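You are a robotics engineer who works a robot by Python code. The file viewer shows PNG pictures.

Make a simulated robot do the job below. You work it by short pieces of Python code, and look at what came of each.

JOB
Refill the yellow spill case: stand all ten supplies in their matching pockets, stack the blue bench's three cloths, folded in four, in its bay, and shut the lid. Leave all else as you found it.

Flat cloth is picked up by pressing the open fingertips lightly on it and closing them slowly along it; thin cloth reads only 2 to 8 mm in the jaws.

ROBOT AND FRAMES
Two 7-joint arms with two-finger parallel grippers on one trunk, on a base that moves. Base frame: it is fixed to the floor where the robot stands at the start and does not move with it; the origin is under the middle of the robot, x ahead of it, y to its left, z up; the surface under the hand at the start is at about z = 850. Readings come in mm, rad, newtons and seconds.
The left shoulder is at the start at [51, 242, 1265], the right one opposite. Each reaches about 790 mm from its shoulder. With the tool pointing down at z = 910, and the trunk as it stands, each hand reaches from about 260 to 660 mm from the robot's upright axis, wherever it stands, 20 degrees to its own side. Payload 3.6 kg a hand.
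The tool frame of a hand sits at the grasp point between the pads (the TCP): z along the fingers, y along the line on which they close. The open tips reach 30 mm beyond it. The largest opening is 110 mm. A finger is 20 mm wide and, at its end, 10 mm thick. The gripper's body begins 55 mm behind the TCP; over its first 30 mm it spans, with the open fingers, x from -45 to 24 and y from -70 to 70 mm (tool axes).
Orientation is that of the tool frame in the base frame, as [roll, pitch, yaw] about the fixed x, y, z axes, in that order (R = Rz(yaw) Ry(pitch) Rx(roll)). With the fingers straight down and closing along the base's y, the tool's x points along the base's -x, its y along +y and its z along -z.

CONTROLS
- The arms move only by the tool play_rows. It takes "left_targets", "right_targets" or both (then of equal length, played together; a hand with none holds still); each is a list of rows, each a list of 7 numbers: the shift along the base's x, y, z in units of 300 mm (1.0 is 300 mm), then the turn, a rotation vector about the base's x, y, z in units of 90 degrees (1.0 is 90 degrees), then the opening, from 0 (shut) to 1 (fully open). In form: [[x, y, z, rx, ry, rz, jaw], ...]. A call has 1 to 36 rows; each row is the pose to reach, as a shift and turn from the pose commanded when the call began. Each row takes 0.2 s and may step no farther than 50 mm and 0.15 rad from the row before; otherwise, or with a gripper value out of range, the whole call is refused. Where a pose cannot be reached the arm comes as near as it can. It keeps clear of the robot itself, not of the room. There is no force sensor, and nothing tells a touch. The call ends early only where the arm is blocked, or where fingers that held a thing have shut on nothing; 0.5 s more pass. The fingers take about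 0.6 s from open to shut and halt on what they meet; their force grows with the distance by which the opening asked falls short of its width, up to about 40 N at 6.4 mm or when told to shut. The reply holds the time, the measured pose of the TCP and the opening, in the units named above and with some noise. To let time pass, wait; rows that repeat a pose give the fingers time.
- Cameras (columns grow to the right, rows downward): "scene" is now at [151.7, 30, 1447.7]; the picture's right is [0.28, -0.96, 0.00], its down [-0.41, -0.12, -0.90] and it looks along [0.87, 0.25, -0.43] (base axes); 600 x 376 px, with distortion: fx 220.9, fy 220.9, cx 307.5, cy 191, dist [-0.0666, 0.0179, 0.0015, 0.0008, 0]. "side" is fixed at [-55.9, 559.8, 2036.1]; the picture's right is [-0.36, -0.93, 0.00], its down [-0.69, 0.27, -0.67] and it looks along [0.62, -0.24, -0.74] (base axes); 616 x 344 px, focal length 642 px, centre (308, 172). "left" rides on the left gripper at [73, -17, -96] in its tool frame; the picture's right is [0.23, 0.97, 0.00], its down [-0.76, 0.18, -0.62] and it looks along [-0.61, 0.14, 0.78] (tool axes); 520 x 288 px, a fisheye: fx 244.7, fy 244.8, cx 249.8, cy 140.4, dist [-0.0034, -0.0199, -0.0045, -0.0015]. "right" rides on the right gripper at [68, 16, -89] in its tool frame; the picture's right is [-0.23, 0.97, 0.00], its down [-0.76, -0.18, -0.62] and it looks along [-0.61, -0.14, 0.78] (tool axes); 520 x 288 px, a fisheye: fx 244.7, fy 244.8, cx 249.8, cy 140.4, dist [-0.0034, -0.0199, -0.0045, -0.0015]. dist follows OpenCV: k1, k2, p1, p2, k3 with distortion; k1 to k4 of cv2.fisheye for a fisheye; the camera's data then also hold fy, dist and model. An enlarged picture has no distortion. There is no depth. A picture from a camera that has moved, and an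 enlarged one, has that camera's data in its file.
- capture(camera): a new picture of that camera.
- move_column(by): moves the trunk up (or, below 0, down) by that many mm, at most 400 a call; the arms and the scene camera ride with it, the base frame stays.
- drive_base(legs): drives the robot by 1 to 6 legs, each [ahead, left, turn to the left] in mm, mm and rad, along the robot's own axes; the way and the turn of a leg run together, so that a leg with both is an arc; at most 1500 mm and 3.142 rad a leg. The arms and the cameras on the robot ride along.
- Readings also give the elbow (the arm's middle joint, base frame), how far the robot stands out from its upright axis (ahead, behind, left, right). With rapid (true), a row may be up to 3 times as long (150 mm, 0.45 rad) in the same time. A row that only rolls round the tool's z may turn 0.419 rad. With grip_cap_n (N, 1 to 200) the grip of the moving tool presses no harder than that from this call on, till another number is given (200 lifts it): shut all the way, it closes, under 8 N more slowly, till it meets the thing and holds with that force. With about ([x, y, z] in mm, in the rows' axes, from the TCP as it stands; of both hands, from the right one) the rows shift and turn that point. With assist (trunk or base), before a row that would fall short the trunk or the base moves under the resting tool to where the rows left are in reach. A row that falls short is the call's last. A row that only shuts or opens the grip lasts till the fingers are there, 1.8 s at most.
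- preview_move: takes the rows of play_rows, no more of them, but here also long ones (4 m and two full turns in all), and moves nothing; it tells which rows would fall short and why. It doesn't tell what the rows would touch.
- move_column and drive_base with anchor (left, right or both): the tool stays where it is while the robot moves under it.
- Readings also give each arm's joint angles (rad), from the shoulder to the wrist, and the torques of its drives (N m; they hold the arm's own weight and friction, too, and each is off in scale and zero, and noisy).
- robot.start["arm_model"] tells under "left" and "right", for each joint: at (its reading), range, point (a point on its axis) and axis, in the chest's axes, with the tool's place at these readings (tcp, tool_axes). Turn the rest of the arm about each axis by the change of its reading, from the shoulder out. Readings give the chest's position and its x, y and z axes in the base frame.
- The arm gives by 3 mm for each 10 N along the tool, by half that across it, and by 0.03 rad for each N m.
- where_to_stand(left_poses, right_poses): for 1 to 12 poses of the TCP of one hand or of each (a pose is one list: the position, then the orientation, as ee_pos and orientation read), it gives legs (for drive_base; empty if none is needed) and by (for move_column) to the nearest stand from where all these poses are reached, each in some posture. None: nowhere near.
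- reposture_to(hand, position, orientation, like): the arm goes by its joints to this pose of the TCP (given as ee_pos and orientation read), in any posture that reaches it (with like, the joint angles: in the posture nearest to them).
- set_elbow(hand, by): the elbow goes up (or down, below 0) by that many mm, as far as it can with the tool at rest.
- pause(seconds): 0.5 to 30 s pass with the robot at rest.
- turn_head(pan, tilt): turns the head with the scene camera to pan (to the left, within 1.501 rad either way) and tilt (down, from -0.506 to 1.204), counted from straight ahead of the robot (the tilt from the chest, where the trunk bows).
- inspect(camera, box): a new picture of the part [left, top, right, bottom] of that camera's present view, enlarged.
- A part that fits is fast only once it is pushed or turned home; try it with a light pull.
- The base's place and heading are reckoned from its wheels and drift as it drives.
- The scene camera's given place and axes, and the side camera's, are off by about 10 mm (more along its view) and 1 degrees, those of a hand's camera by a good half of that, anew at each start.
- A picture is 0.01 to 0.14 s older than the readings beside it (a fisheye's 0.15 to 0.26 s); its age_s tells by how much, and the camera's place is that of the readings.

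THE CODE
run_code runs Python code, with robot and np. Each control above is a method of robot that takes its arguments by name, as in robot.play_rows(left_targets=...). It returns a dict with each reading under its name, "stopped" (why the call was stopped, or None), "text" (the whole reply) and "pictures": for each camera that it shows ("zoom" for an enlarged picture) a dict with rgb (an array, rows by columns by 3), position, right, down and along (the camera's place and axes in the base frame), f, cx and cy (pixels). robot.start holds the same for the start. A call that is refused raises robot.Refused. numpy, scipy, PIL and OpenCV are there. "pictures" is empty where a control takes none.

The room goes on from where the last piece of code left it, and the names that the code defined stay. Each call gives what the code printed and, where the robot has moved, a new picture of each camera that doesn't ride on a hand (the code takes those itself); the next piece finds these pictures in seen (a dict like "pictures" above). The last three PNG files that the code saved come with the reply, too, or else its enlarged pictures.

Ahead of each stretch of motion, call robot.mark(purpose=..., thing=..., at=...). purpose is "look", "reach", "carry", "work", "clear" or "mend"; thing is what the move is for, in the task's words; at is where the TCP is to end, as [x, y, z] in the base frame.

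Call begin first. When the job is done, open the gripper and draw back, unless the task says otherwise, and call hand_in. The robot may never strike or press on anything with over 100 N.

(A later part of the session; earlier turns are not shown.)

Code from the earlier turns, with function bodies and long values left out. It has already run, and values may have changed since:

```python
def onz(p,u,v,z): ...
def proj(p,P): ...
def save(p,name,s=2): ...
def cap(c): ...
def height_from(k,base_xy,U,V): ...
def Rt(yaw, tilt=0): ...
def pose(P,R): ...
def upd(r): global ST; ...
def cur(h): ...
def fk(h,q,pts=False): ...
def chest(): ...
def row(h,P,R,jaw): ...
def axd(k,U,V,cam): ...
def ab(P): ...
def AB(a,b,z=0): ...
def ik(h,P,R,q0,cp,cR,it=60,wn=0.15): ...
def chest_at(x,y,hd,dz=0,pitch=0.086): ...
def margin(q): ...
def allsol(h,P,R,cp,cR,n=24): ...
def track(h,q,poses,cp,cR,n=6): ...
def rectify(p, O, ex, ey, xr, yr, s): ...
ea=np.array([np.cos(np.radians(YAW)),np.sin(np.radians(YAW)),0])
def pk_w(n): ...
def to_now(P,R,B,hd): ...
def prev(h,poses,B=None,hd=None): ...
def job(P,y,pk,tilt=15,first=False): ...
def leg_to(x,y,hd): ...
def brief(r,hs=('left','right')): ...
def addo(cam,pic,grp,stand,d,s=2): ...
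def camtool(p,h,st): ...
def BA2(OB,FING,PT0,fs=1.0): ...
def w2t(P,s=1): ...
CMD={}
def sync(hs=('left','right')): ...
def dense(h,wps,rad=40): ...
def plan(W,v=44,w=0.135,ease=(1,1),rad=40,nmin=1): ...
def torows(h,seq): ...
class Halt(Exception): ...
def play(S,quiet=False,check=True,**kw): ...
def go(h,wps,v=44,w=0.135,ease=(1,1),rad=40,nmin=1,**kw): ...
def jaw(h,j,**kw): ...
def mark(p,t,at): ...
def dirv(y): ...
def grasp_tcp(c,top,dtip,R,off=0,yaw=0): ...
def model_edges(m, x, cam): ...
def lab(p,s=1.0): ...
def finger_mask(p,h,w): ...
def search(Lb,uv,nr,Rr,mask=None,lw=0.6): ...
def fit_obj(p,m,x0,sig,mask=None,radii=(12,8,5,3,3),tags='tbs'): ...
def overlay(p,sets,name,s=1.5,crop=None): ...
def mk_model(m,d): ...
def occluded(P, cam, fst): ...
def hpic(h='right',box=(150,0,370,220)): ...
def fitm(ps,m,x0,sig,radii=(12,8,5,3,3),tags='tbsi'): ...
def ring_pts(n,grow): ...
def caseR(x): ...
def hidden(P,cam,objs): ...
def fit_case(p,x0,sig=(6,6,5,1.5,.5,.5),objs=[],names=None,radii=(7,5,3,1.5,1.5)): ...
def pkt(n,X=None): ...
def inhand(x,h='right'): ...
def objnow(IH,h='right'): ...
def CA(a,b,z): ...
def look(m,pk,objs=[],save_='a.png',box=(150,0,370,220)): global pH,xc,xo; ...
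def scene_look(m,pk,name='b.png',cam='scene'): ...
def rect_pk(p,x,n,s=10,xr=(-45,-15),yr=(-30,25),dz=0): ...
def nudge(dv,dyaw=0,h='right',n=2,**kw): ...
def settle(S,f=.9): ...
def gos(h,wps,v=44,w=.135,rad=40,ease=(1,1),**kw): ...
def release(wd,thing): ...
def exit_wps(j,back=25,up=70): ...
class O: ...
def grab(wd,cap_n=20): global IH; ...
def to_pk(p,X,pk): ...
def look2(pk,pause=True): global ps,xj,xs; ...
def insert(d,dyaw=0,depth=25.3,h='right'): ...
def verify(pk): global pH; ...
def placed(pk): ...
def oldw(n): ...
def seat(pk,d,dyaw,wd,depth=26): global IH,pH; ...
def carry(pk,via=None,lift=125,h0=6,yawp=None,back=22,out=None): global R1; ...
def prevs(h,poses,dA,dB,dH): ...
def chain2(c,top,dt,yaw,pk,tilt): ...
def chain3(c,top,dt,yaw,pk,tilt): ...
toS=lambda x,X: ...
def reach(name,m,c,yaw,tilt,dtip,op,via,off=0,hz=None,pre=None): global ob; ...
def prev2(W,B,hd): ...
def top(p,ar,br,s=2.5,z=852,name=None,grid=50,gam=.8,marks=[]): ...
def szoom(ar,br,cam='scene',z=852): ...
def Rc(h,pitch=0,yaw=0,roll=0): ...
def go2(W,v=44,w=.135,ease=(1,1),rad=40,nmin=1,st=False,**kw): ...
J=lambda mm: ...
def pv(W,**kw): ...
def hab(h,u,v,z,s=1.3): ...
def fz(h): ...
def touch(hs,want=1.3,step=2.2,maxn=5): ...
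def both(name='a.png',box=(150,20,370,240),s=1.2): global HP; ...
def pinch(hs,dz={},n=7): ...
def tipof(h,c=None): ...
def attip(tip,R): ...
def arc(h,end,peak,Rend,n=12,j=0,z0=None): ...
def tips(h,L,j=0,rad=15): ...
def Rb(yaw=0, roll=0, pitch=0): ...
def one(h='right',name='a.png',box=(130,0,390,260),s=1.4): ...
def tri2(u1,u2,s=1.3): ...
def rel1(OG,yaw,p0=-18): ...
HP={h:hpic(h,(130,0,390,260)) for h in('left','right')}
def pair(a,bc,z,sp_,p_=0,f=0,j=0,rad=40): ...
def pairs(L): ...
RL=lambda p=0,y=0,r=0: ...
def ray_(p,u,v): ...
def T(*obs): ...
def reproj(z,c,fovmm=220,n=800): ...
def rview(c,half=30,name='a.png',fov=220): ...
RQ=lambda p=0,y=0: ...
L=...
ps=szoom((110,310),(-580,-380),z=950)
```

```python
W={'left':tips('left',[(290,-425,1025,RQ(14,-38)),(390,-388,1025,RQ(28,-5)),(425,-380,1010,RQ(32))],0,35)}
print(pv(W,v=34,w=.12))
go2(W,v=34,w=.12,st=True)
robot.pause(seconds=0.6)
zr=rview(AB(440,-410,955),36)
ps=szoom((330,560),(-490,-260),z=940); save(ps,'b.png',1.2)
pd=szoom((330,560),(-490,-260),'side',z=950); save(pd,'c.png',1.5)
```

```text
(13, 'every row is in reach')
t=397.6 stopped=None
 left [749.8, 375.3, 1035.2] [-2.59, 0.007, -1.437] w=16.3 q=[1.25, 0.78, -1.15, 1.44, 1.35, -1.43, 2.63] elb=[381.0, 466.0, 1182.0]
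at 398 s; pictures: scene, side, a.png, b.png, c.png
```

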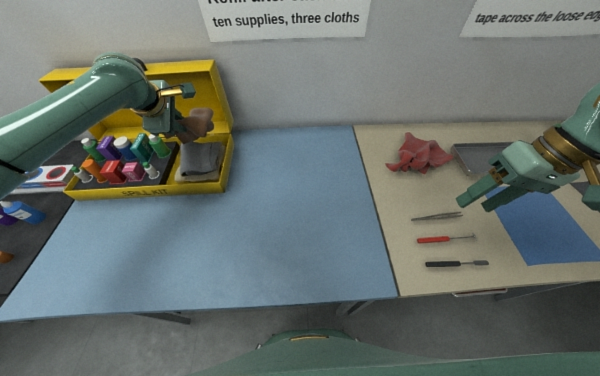

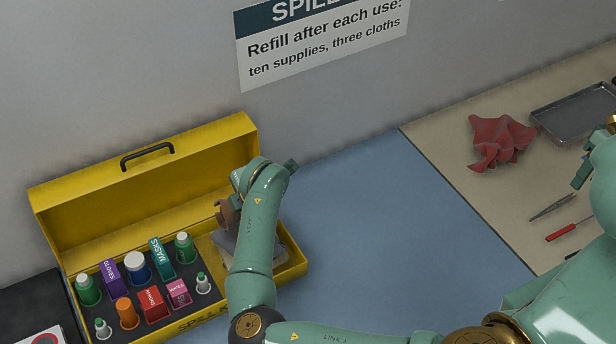

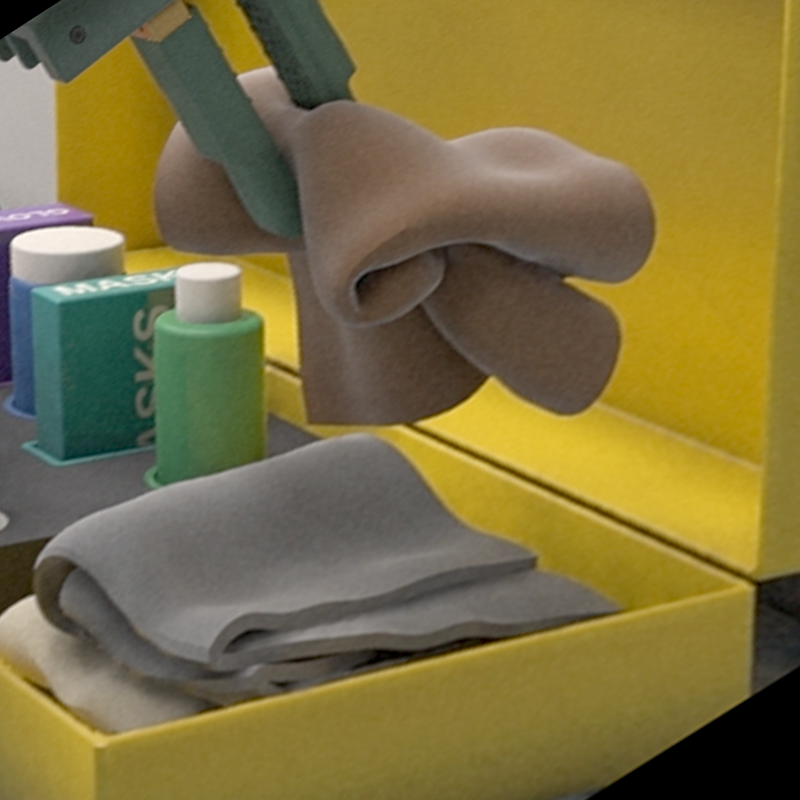

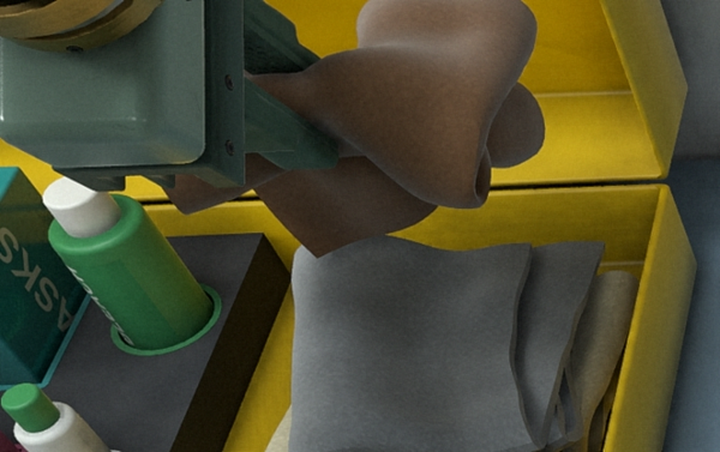

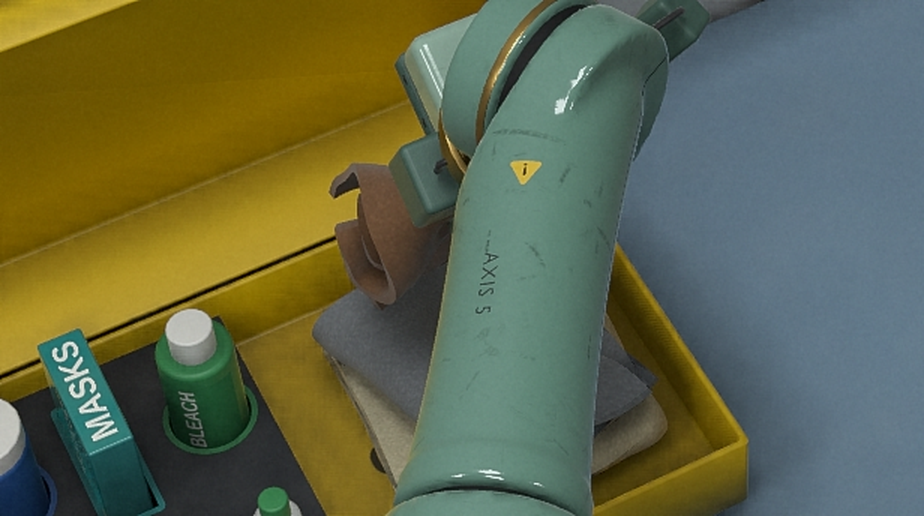

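```python
for n,(a,b) in dict(L4corner=((307,422),(317,258)),lowtube=((590,400),(530,155)),uptube=((645,240),(530,40)),spineR=((360,322),(478,208)),spineL=((170,248),(185,212)),greyL2=((620,607),(604,242)),greyL1=((537,560),(529,245)),greyFL=((365,435),(305,247)),casecorner=((752,583),(668,184))).items():
    print(n,T((zr,*a,1),(ps,*b,1.2)))
one('left','c.png',box=(110,0,410,260))
p=szoom((280,560),(-490,-240),z=885); top(p,(280,560),(-490,-240),s=2.6,z=885,name='b.png')
```

```text
L4corner (array([ 449.3, -333. ,  922.9]), array([8.1, 8.1]))
lowtube (array([ 487.2, -422.4,  943.4]), array([10., 10.]))
uptube (array([ 494.3, -438.5,  992.4]), array([8.5, 8.5]))
spineR (array([ 407.8, -430.4,  979.9]), array([8., 8.]))
spineL (array([ 411.9, -319.9,  979.5]), array([6.9, 6.9]))
greyL2 (array([ 492.7, -433.8,  885.8]), array([7.7, 7.7]))
greyL1 (array([ 485.1, -403.7,  892.8]), array([7.7, 7.7]))
greyFL (array([ 479.8, -312.8,  906.8]), array([11.3, 11.3]))
casecorner (array([ 516.9, -462.8,  897.2]), array([7.4, 7.4]))
at 398 s; pictures: c.png, b.png
```

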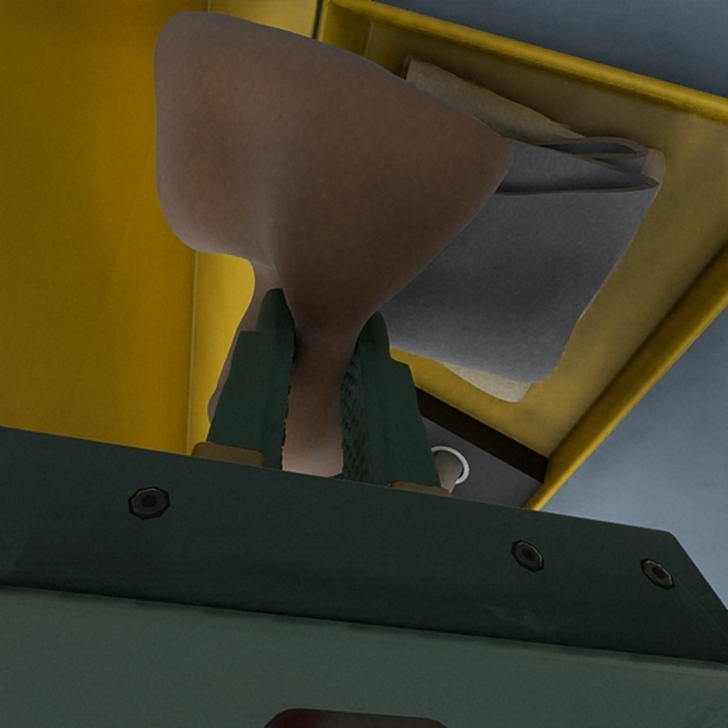

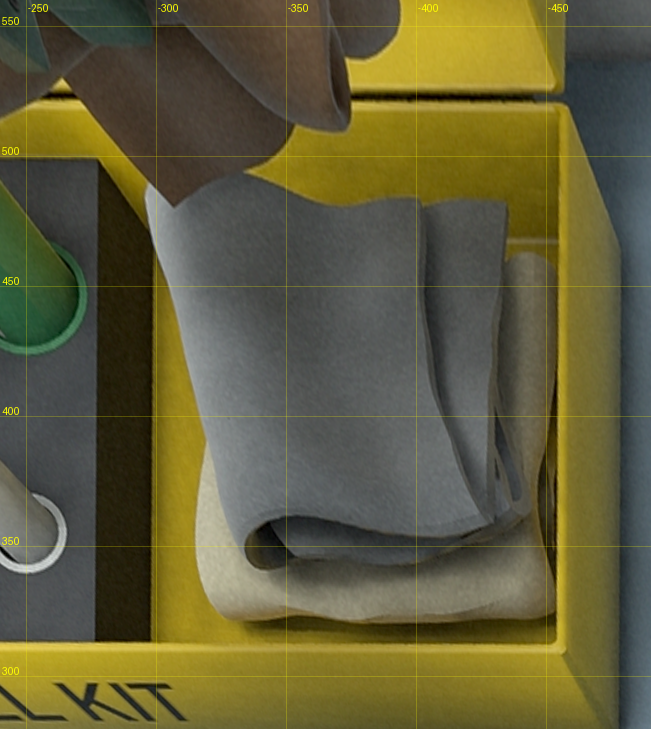

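```python
pth=[(448,-382,1006,34),(452,-382,993,34),(437,-382,980,31),(420,-382,966,25),(406,-382,949,17),(398,-382,932,9),(396,-382,916,5)]
W={'left':tips('left',[(a,b,z,RQ(p)) for a,b,z,p in pth],0,8)}
print(pv(W,v=18,w=.11))
go2(W,v=18,w=.11,st=True)
robot.pause(seconds=0.6)
zr=rview(AB(420,-420,920),34)
ps=szoom((300,540),(-490,-260),z=910); save(ps,'b.png',1.2)
one('left','c.png',box=(110,0,410,260))
```

```text
(9, 'every row is in reach')
t=400.7 stopped=None
 left [734.6, 371.6, 946.4] [-3.045, 0.0, -1.436] w=16.0 q=[1.26, 0.52, -1.18, 0.91, 1.67, -1.69, 2.43] elb=[430.0, 402.0, 1167.0]
at 401 s; pictures: scene, side, a.png, b.png, c.png
```

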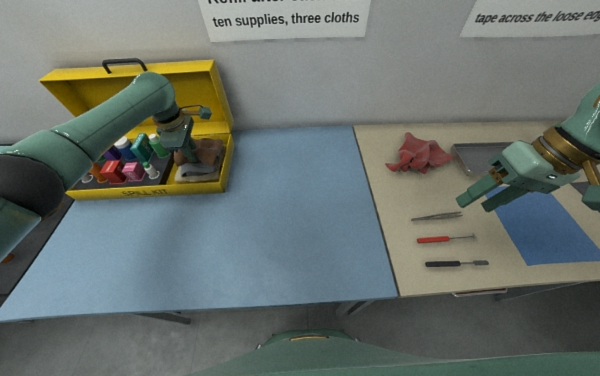

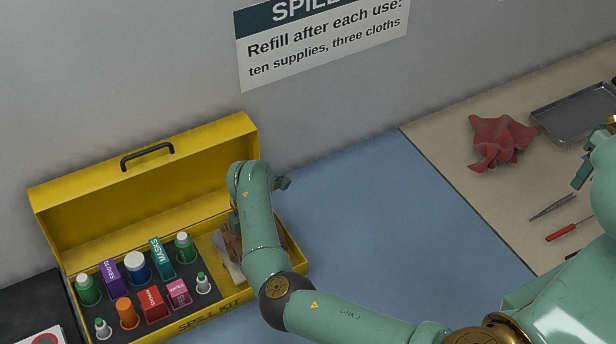

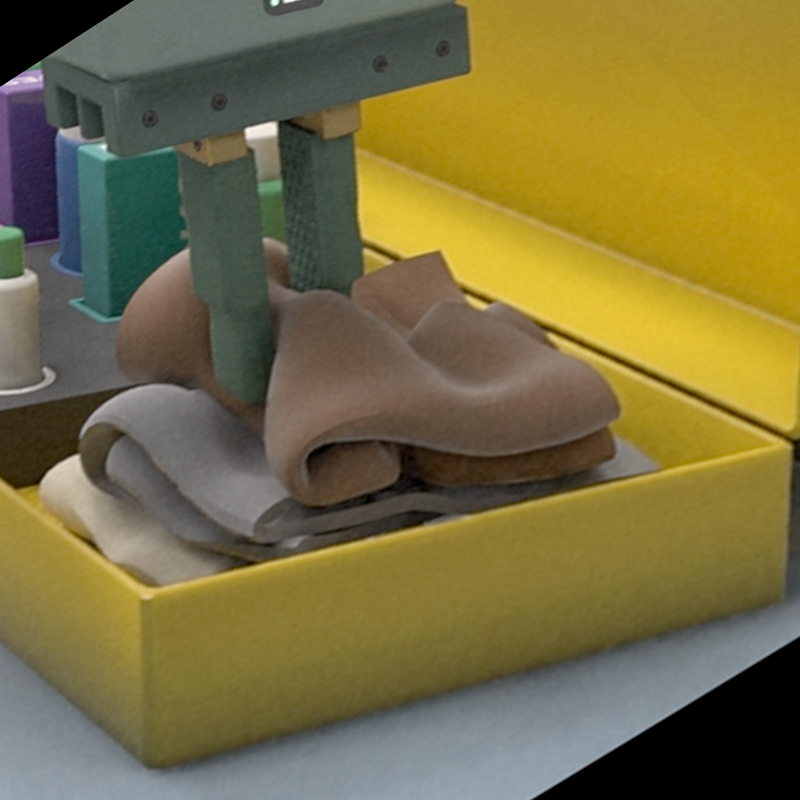

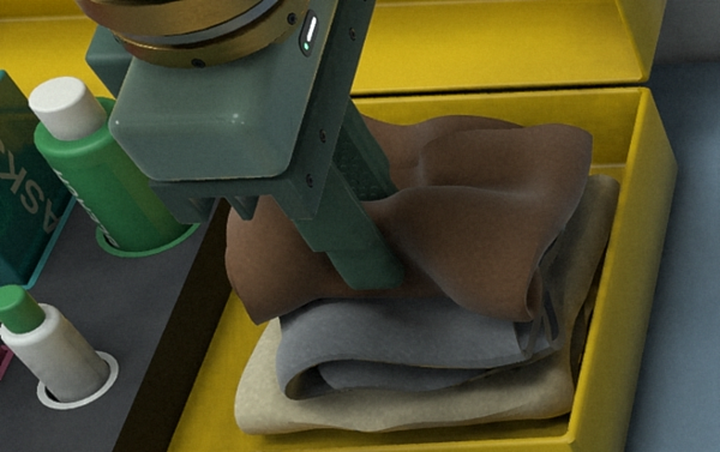

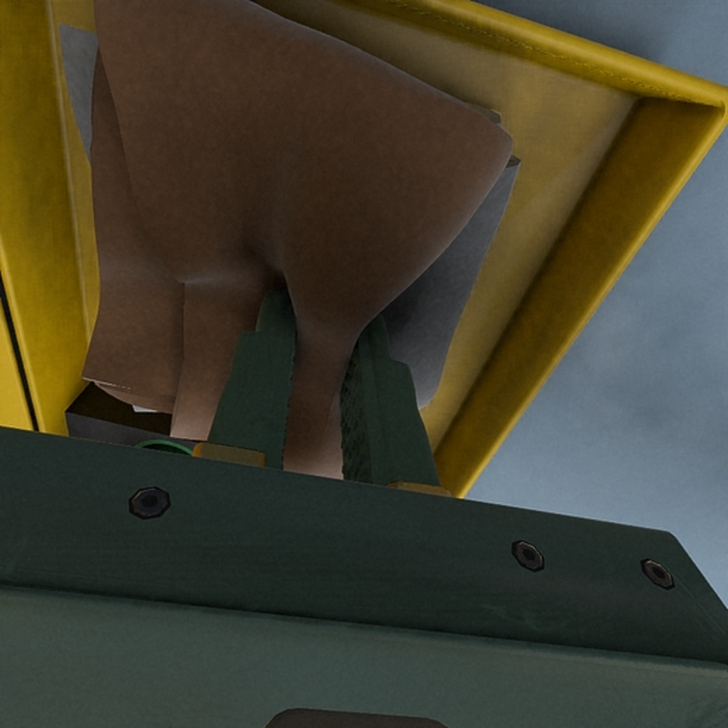

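```python
S={'left':[(attip(AB(a,-382,z),RQ(p)),RQ(p),J(w)) for a,z,p,w in [(395,908,3,0),(394,902,2,0),(394,900,1,20),(393,900,1,30),(392,900,1,42),(391,900,1,54),(390,901,1,66),(390,903,1,74)]]}
mark('carry','brown cloth',S['left'][-1][0])
try: play(S)
except Halt as e: print(e)
robot.pause(seconds=0.6)
print(cur('left')[0][2]-CMD['left'][0][2])
zr=rview(AB(420,-420,920),34)
ps=szoom((300,540),(-490,-260),z=910); save(ps,'b.png',1.2)
one('left','c.png',box=(110,0,410,260))
```

```text
t=403.2 stopped=None
 left [730.4, 370.6, 933.6] [-3.126, 0.005, -1.436] w=73.7 q=[1.27, 0.45, -1.18, 0.77, 1.71, -1.74, 2.39] elb=[441.0, 384.0, 1166.0]
0.6045691453082327
at 404 s; pictures: scene, side, a.png, b.png, c.png
```

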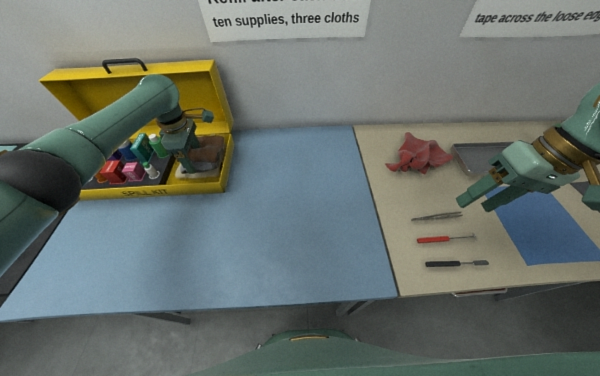

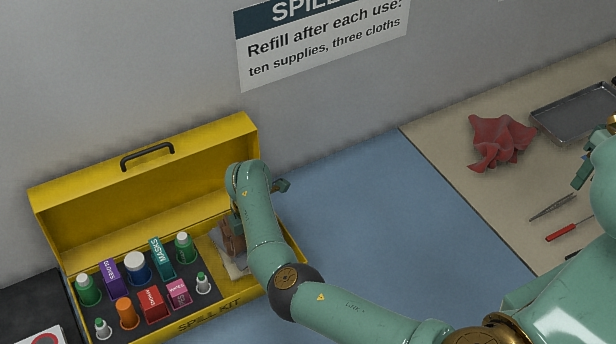

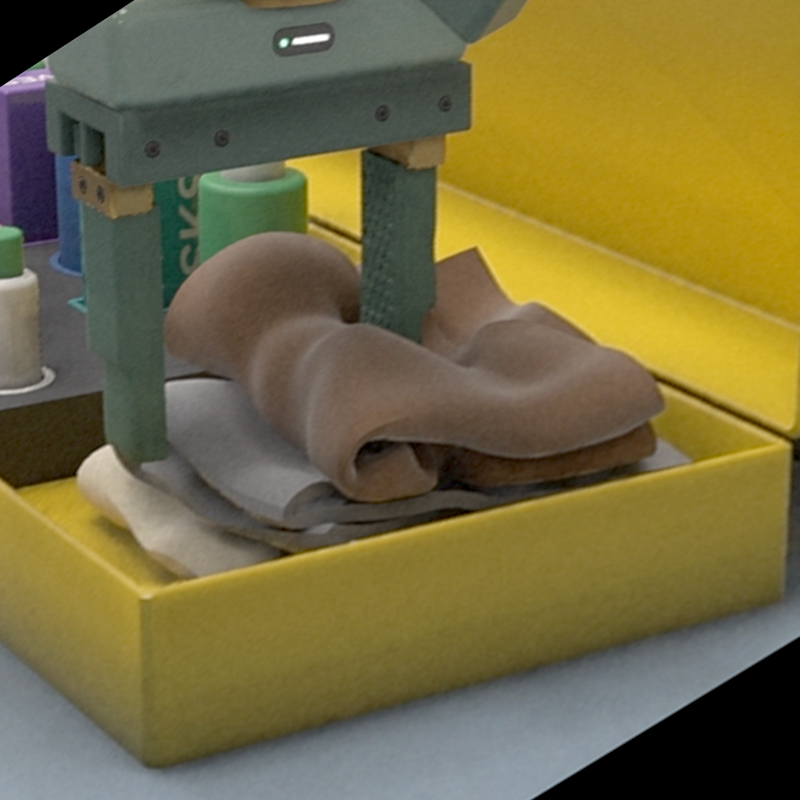

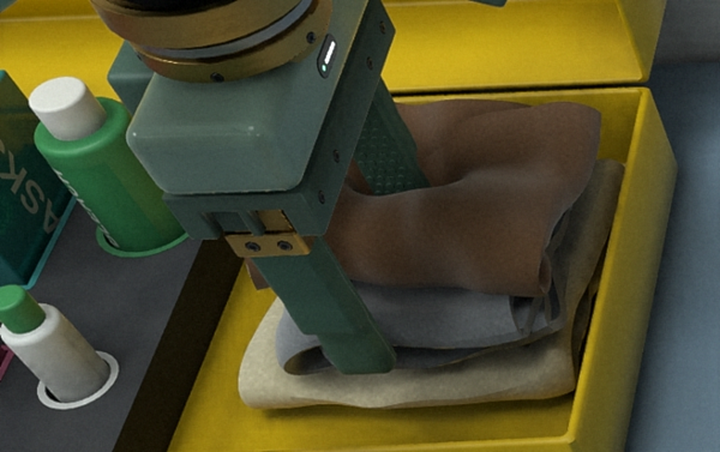

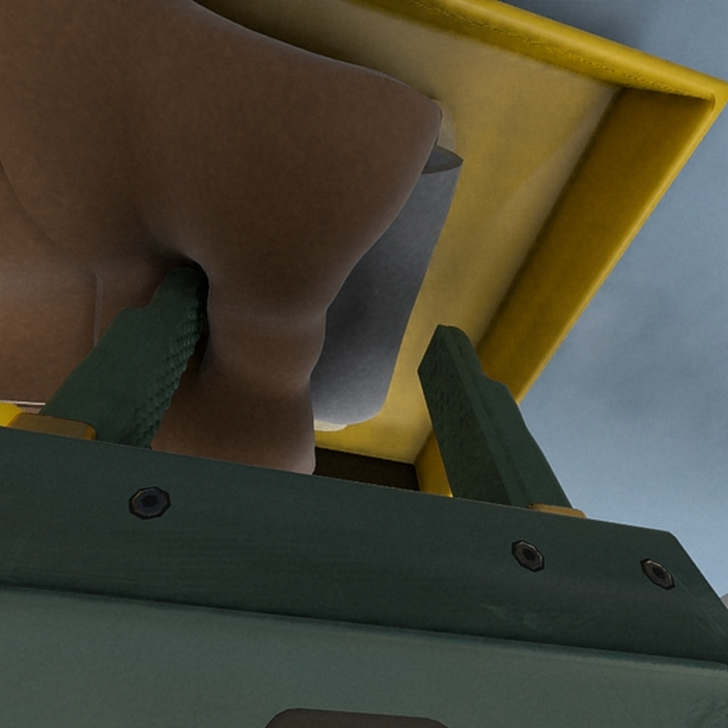

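```python
S={'left':[(attip(AB(a,-382,z),RQ(p)),RQ(p),J(w)) for a,z,p,w in [(390,902,1,62),(389,902,1,50),(388,903,1,38),(387,904,1,26),(386,905,1,12),(386,905,1,0),(386,905,1,0)]]}
mark('mend','brown cloth',attip(AB(380,-382,935),RQ(-6)))
try: play(S)
except Halt as e: print(e)
zr=rview(AB(420,-420,920),34,name='b.png')
go2({'left':tips('left',[(384,-382,920,RQ(-3)),(378,-382,934,RQ(-8))],0,8)},v=16,st=True)
robot.pause(seconds=0.5)
zr=rview(AB(420,-420,920),34)
one('left','c.png',box=(110,0,410,260))
```

```text
t=405.5 stopped=None
 left [727.2, 370.0, 935.8] [-3.129, 0.003, -1.436] w=20.9 q=[1.26, 0.47, -1.18, 0.8, 1.72, -1.76, 2.41] elb=[438.0, 389.0, 1165.0]
t=407.2 stopped=None
 left [723.5, 370.1, 963.3] [2.996, 0.002, -1.437] w=20.5 q=[1.36, 0.34, -1.17, 0.52, 1.85, -1.98, 2.38] elb=[464.0, 353.0, 1189.0]
at 408 s; pictures: scene, side, b.png, a.png, c.png
```

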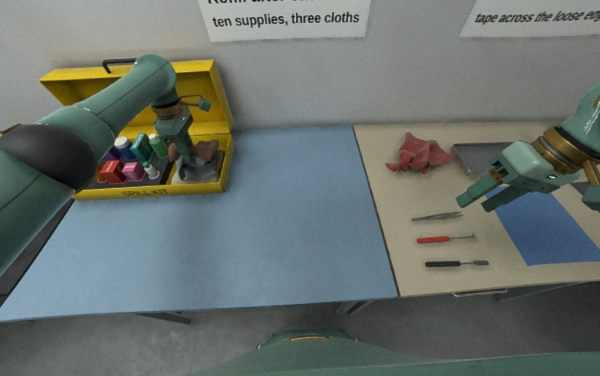

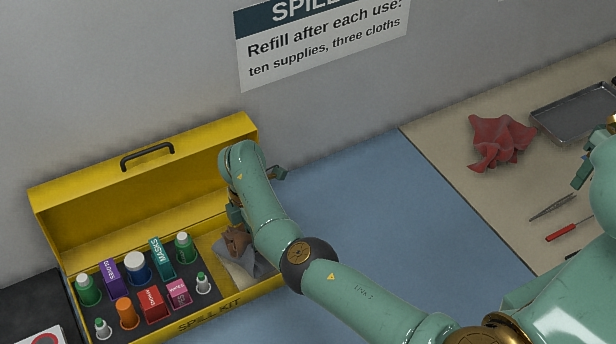

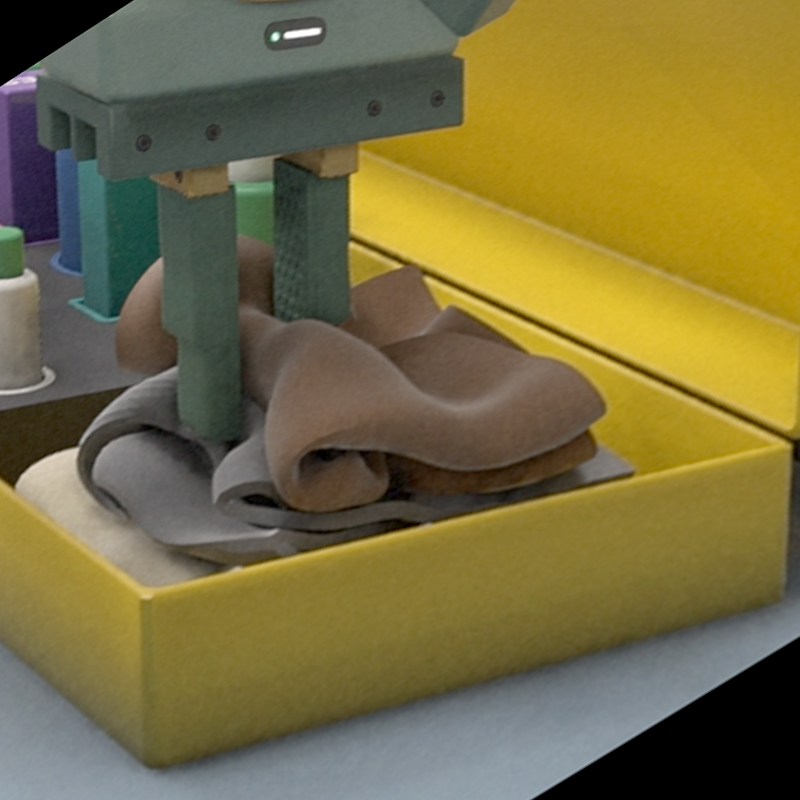

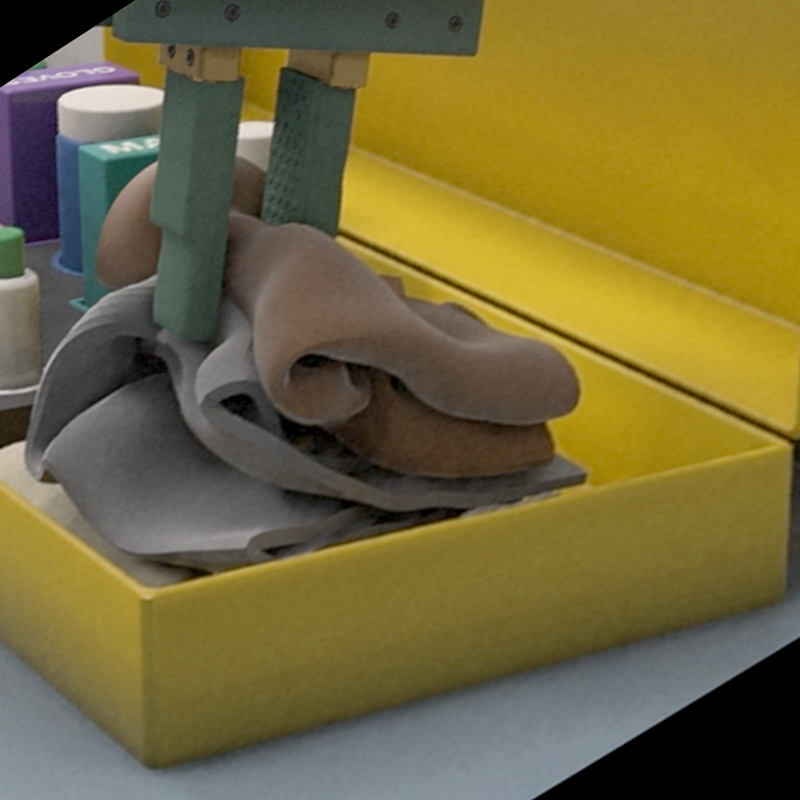

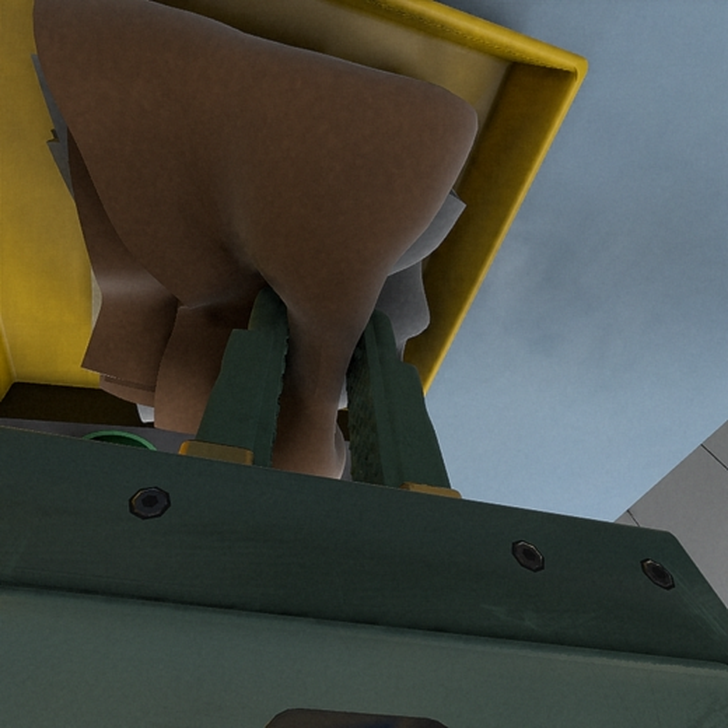

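```python
S={'left':[(attip(AB(a,-382,z),RQ(p)),RQ(p),J(w)) for a,z,p,w in [(377,928,-8,0),(366,931,-6,55),(360,942,-4,76),(360,965,0,76),(362,985,4,76)]]}
mark('clear','brown cloth',S['left'][-1][0])
try: play(S)
except Halt as e: print(e)
robot.pause(seconds=0.8)
zr=rview(AB(420,-420,910),34)
ps=szoom((300,540),(-490,-260),z=900); save(ps,'b.png',1.2)
one('left','c.png',box=(110,0,410,260))
```

```text
t=409.2 stopped=None
 left [700.6, 366.5, 1015.5] [-3.073, 0.005, -1.445] w=76.4 q=[1.31, 0.67, -1.14, 1.23, 1.85, -1.96, 2.7] elb=[408.0, 441.0, 1188.0]
at 410 s; pictures: scene, side, a.png, b.png, c.png
```

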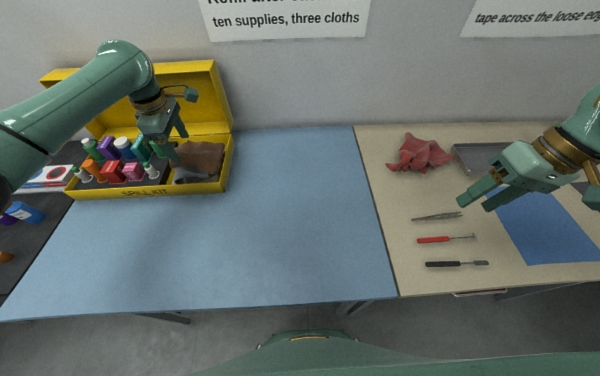

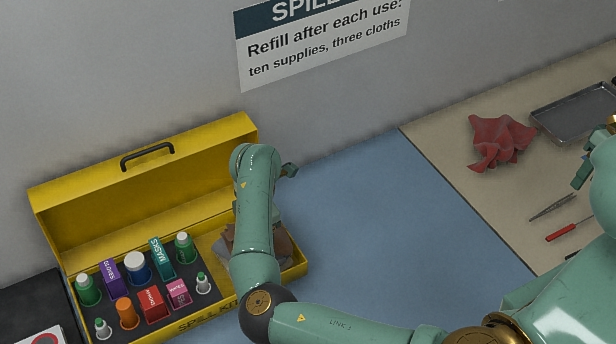

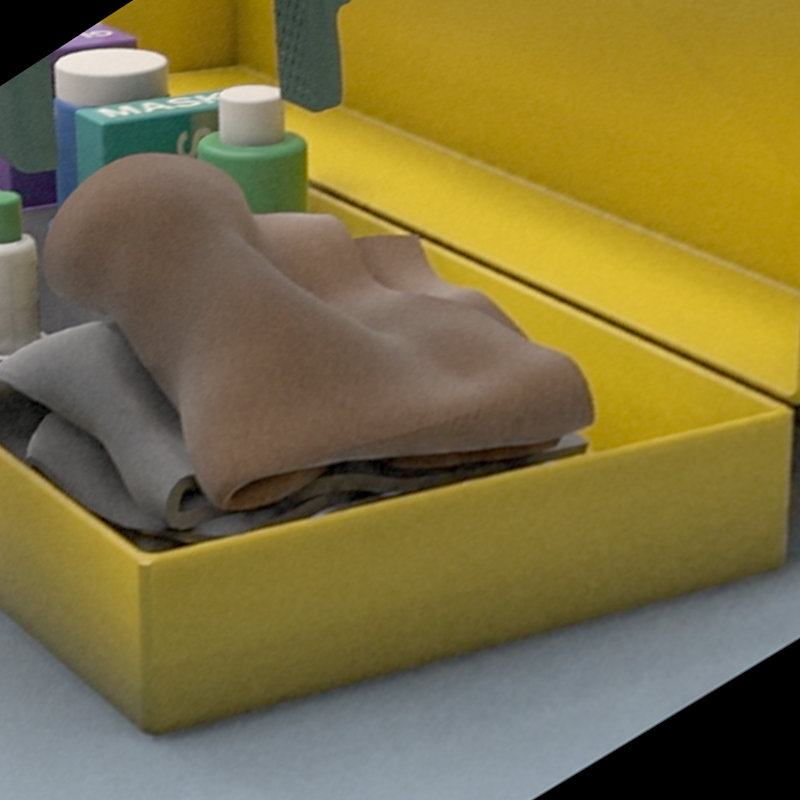

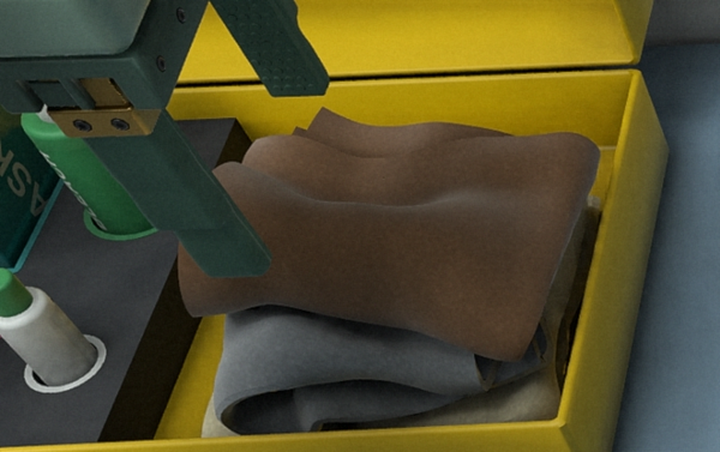

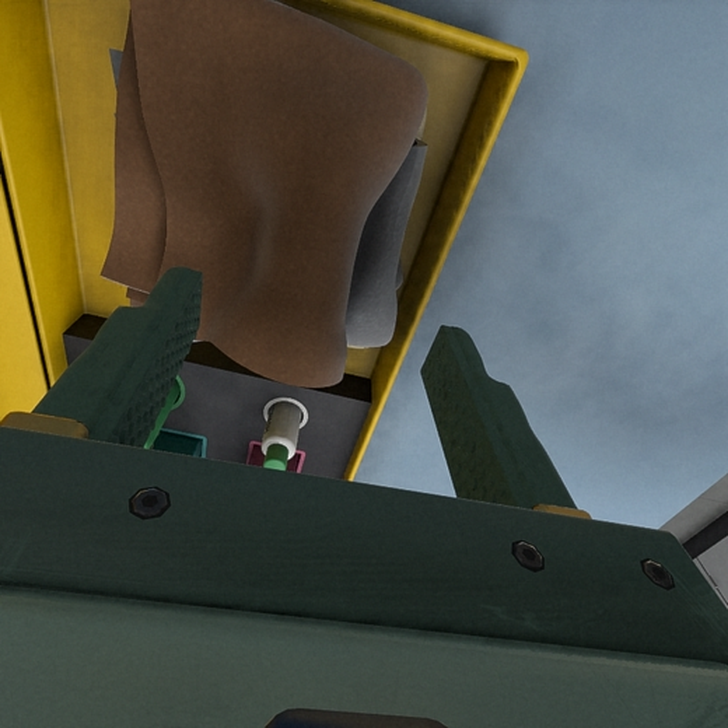

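```python
ph=HP['left']
for n,obs in dict(L2corner=((zr,418,236,1),(ps,324,107,1.2),(ph,101,274,1.4)),L1corner=((zr,335,216,1),(ps,258,140,1.2)),hump=((zr,150,153,1),(ps,228,163,1.2)),spineL=((zr,48,280,1),(ps,188,314,1.2),(ph,342,382,1.4)),spineR=((zr,225,508,1),(ps,520,360,1.2),(ph,420,75,1.4)),farR=((zr,588,400,1),(ps,597,147,1.2)),greyNL=((zr,0,378,1),(ps,217,405,1.2),(ph,390,343,1.4)),bleach=((zr,250,92,1),(ph,0,0,1))).items():
    print(n,T(*obs))
top(ps,(300,540),(-490,-260),s=3,z=905,name='b.png')
one('left','c.png',box=(170,60,330,190))
```

```text
L2corner (array([ 462.5, -348.5,  928.1]), array([8.7, 7.2, 2.1]))
L1corner (array([ 448.3, -323.2,  928.6]), array([9.9, 9.9]))
hump (array([ 379.3, -349.4,  968.5]), array([2.2, 2.2]))
spineL (array([ 346.1, -326.6,  930.2]), array([11.4,  7.2,  5.7]))
spineR (array([ 342.8, -446.4,  899.1]), array([ 7.9, 10.8,  4.7]))
farR (array([ 450.7, -457.2,  910.2]), array([7., 7.]))
greyNL (array([ 323.1, -336.7,  906. ]), array([13.8, 10.8,  4.2]))
bleach (array([ 394.6, -435.1, 1017.8]), array([28.7, 28.7]))
at 410 s; pictures: b.png, c.png
```

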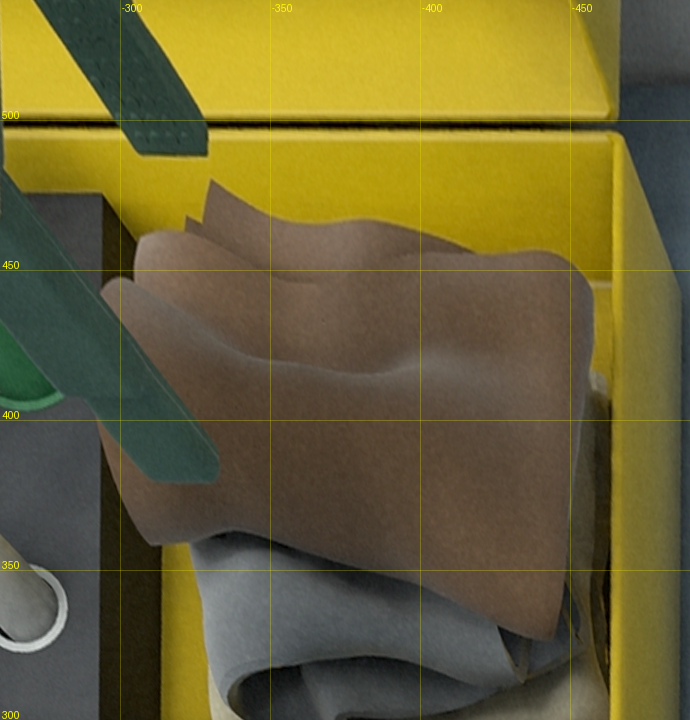

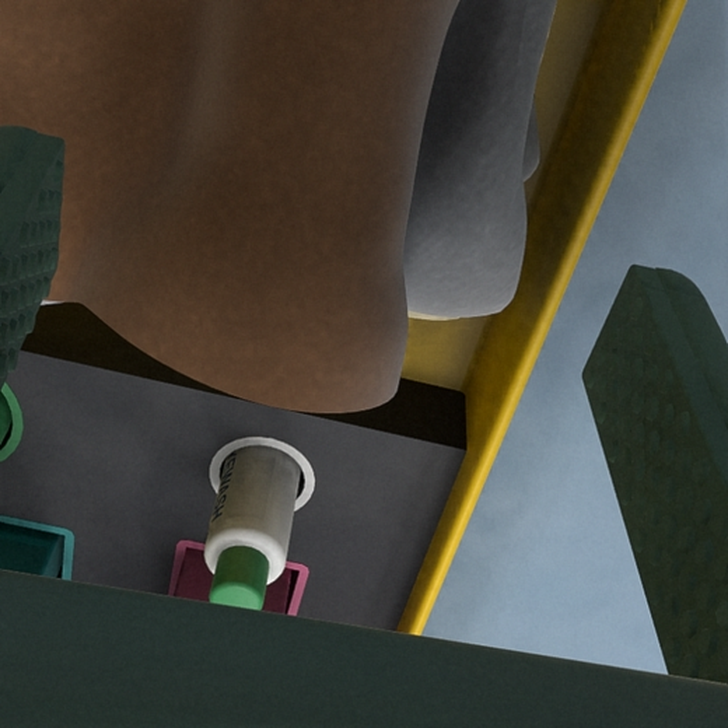

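```python
print(np.round(robot.start['arm_model']['left']['range'],2))
pd=szoom((500,600),(-310,-160),'side',z=1120); save(pd,'a.png',1.6)
ps=szoom((470,640),(-330,-140),'scene',z=1120); save(ps,'b.png',1.4)
pr=cap('right'); print(proj(pr,[AB(545,-234,1130),AB(521,-463,1105),AB(521,-463,897)]))
```

```text
[[-1.1  3. ]
 [-0.4  2.6]
 [-2.6  2.6]
 [ 0.   2.5]
 [-2.9  2.9]
 [-2.9  2.9]
 [-3.   3. ]]
[[504.5 162.2]
 [480.1 188. ]
 [433.  145.6]]
at 410 s; pictures: a.png, b.png
```

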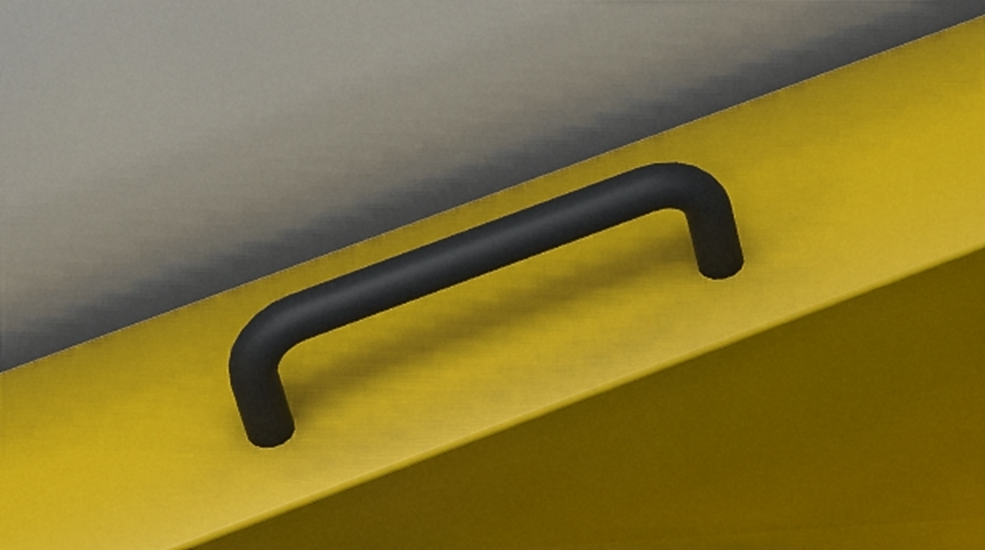

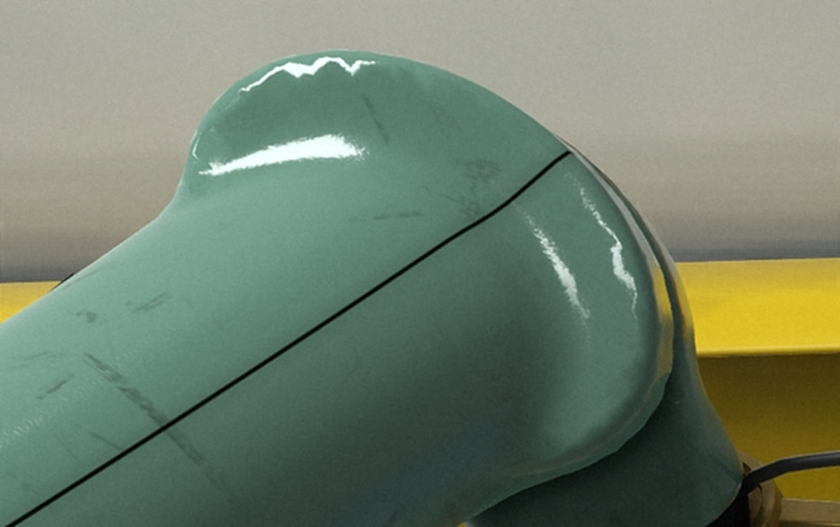

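```python
def on_a(p,u,v,a,s=1):
    o,d=ray_(p,u/s,v/s); t=(a-ab(o)[0])/np.dot(d,ea); X=o+d*t; return np.round(np.r_[ab(X),X[2]],1)
f1=onz(pd,270/1.6,430/1.6,1105); f2=onz(pd,720/1.6,262/1.6,1105); print(ab(f1),ab(f2),'rim',ab(onz(pd,580/1.6,398/1.6,1105)),'back',ab(onz(pd,500/1.6,190/1.6,1105)))
a_h=(ab(f1)[0]+ab(f2)[0])/2; print(on_a(pd,480,241,a_h,1.6), 'dia',45/1.6/pd['f']*np.linalg.norm(f1-pd['position']))
def lidpose(th,p,Rf,b=-245,dep=13,H=(521,897),r=236,off=24):
    t=np.radians(th); a=H[0]-r*np.sin(t)+off*np.cos(t); z=H[1]+r*np.cos(t)+off*np.sin(t)
    R=Rf(p); return (AB(a,b,z)-R.apply([0,0,30-dep]),R)
for nm,Rf in (('RQ',RQ),('RL',RL)):
    for p0,b in ((45,-245),(55,-245),(55,-260)):
        L=[(AB(340,-350,1060),RQ(10,-90) if nm=='RL' else RQ(10),J(30)),(AB(400,-300,1150),Rf(40),J(30))]+[(*lidpose(th,p0+(65-p0)*th/90,Rf,b),J(12)) for th in range(0,91,15)]
        print(nm,p0,b,robot.preview_move(left_targets=torows('left',L))['text'][:200])
```

```text
[ 541.3 -180.8] [ 541.7 -280.5] rim [ 518.6 -240.6] back [ 585.1 -246.5]
[ 541.5 -232.6 1135.6] dia 9.770953746177216
RQ 45 -245 every row is in reach
RQ 55 -245 every row is in reach
RQ 55 -260 every row is in reach
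RL 45 -245 every row is in reach
RL 55 -245 every row is in reach
RL 55 -260 every row is in reach
at 410 s; pictures: scene, side
```

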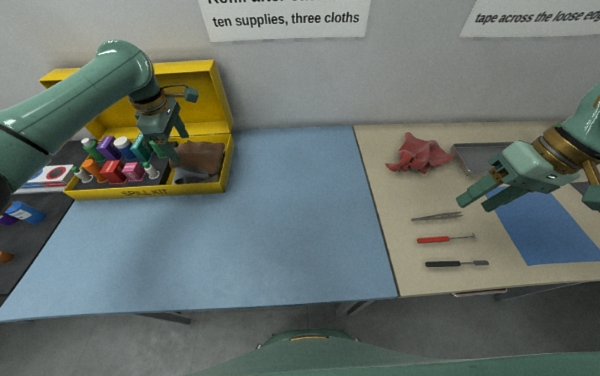

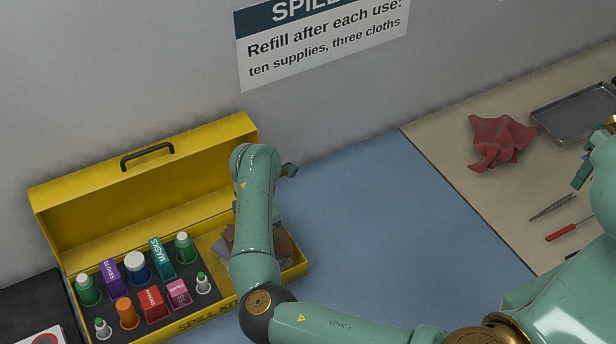

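```python
W={'left':[(attip(AB(362,-365,995),RQ(4,-60)),RQ(4,-60),J(76),20),(attip(AB(368,-345,998),RQ(4,-120)),RQ(4,-120),J(76),20),(attip(AB(385,-322,990),RL(4)),RL(4),J(76))]}
print(pv(W,w=.14))
mark('mend','brown cloth',W['left'][-1][0])
go2(W,w=.14,st=True)
robot.pause(seconds=0.6)
one('left','c.png',box=(130,0,390,220))
pd=szoom((300,540),(-490,-260),'side',z=915); save(pd,'a.png',1.5)
ps=szoom((300,540),(-490,-260),z=905); save(ps,'b.png',1.2)
```

```text
(24, 'every row is in reach')
t=415.2 stopped=None
 left [715.6, 429.8, 1019.8] [3.073, 0.002, 1.7] w=76.4 q=[1.23, 0.6, -0.82, 0.99, 1.69, -2.09, -0.65] elb=[415.0, 426.0, 1171.0]
at 416 s; pictures: scene, side, c.png, a.png, b.png
```

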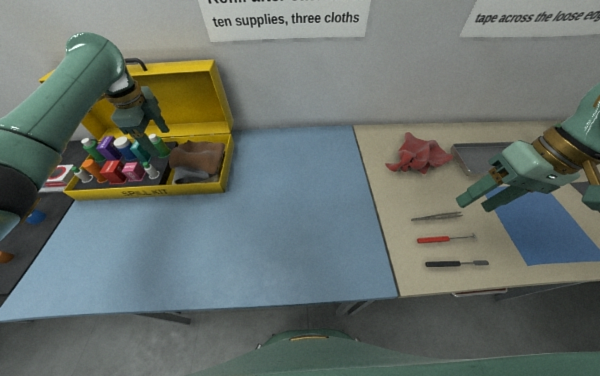

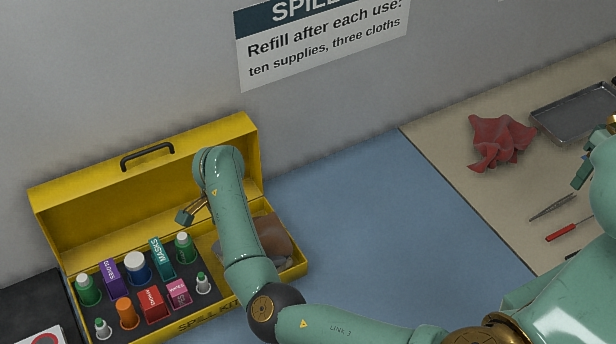

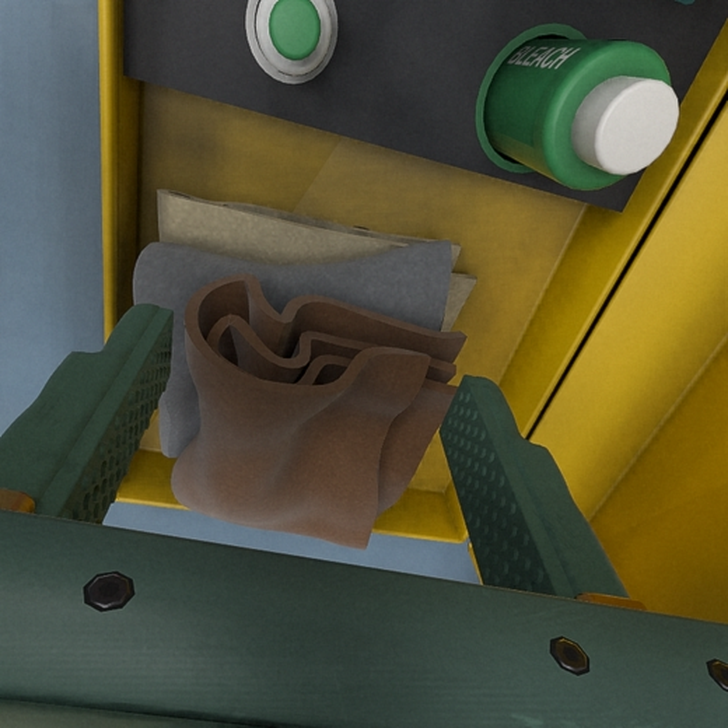

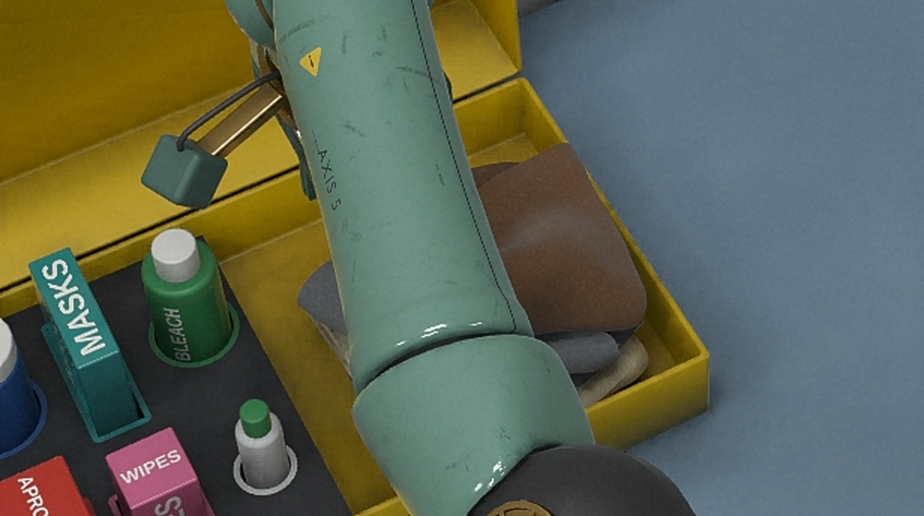

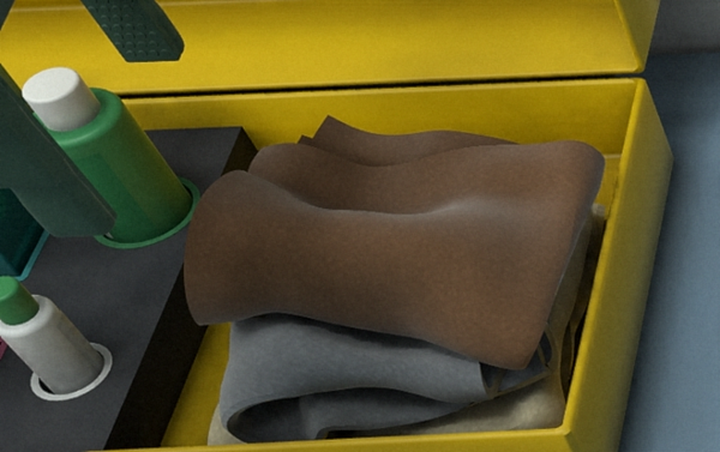

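```python
ph=HP['left']; zr=rview(AB(420,-420,910),34)
for n,obs in dict(crown=((ph,295,390,1.4),(ps,240,172,1.2)),extreme=((ph,187,320,1.4),(ps,185,262,1.2)),foot=((ph,248,279,1.4),(ps,200,323,1.2)),L1=((ph,428,356,1.4),(ps,290,144,1.2)),L2=((ph,458,387,1.4),(ps,329,116,1.2)),L3=((ph,455,368,1.4),(ps,302,137,1.2)),L1right=((ph,365,547,1.4),(ps,590,148,1.2)),spineR=((ph,178,497,1.4),(ps,520,368,1.2)),bleach=((ph,630,125,1.4),(ps,53,90,1.2)),greyNL=((ph,140,255,1.4),(ps,222,420,1.2)),corner=((ph,465,545,1.4),(ps,642,80,1.2))).items():
    print(n,T(*obs))
```

```text
crown (array([ 384.8, -344.4,  958.7]), array([1.4, 1.4]))
extreme (array([ 346.8, -330.5,  950.3]), array([1.6, 1.6]))
foot (array([ 357.8, -320.5,  914.4]), array([7.1, 7.1]))
L1 (array([ 436.7, -335.9,  928. ]), array([0.3, 0.3]))
L2 (array([ 454.3, -347.2,  927.2]), array([0.5, 0.5]))
L3 (array([ 447.6, -337.9,  925.6]), array([3.3, 3.3]))
L1right (array([ 443.7, -455.6,  917.3]), array([4.4, 4.4]))
spineR (array([ 337.8, -444. ,  904.1]), array([8.5, 8.5]))
bleach (array([ 455.4, -247. ,  949.1]), array([3.3, 3.3]))
greyNL (array([ 318.6, -329. ,  896.7]), array([3.2, 3.2]))
corner (array([ 511.1, -462.6,  898.9]), array([5.8, 5.8]))
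at 416 s; pictures: a.png
```

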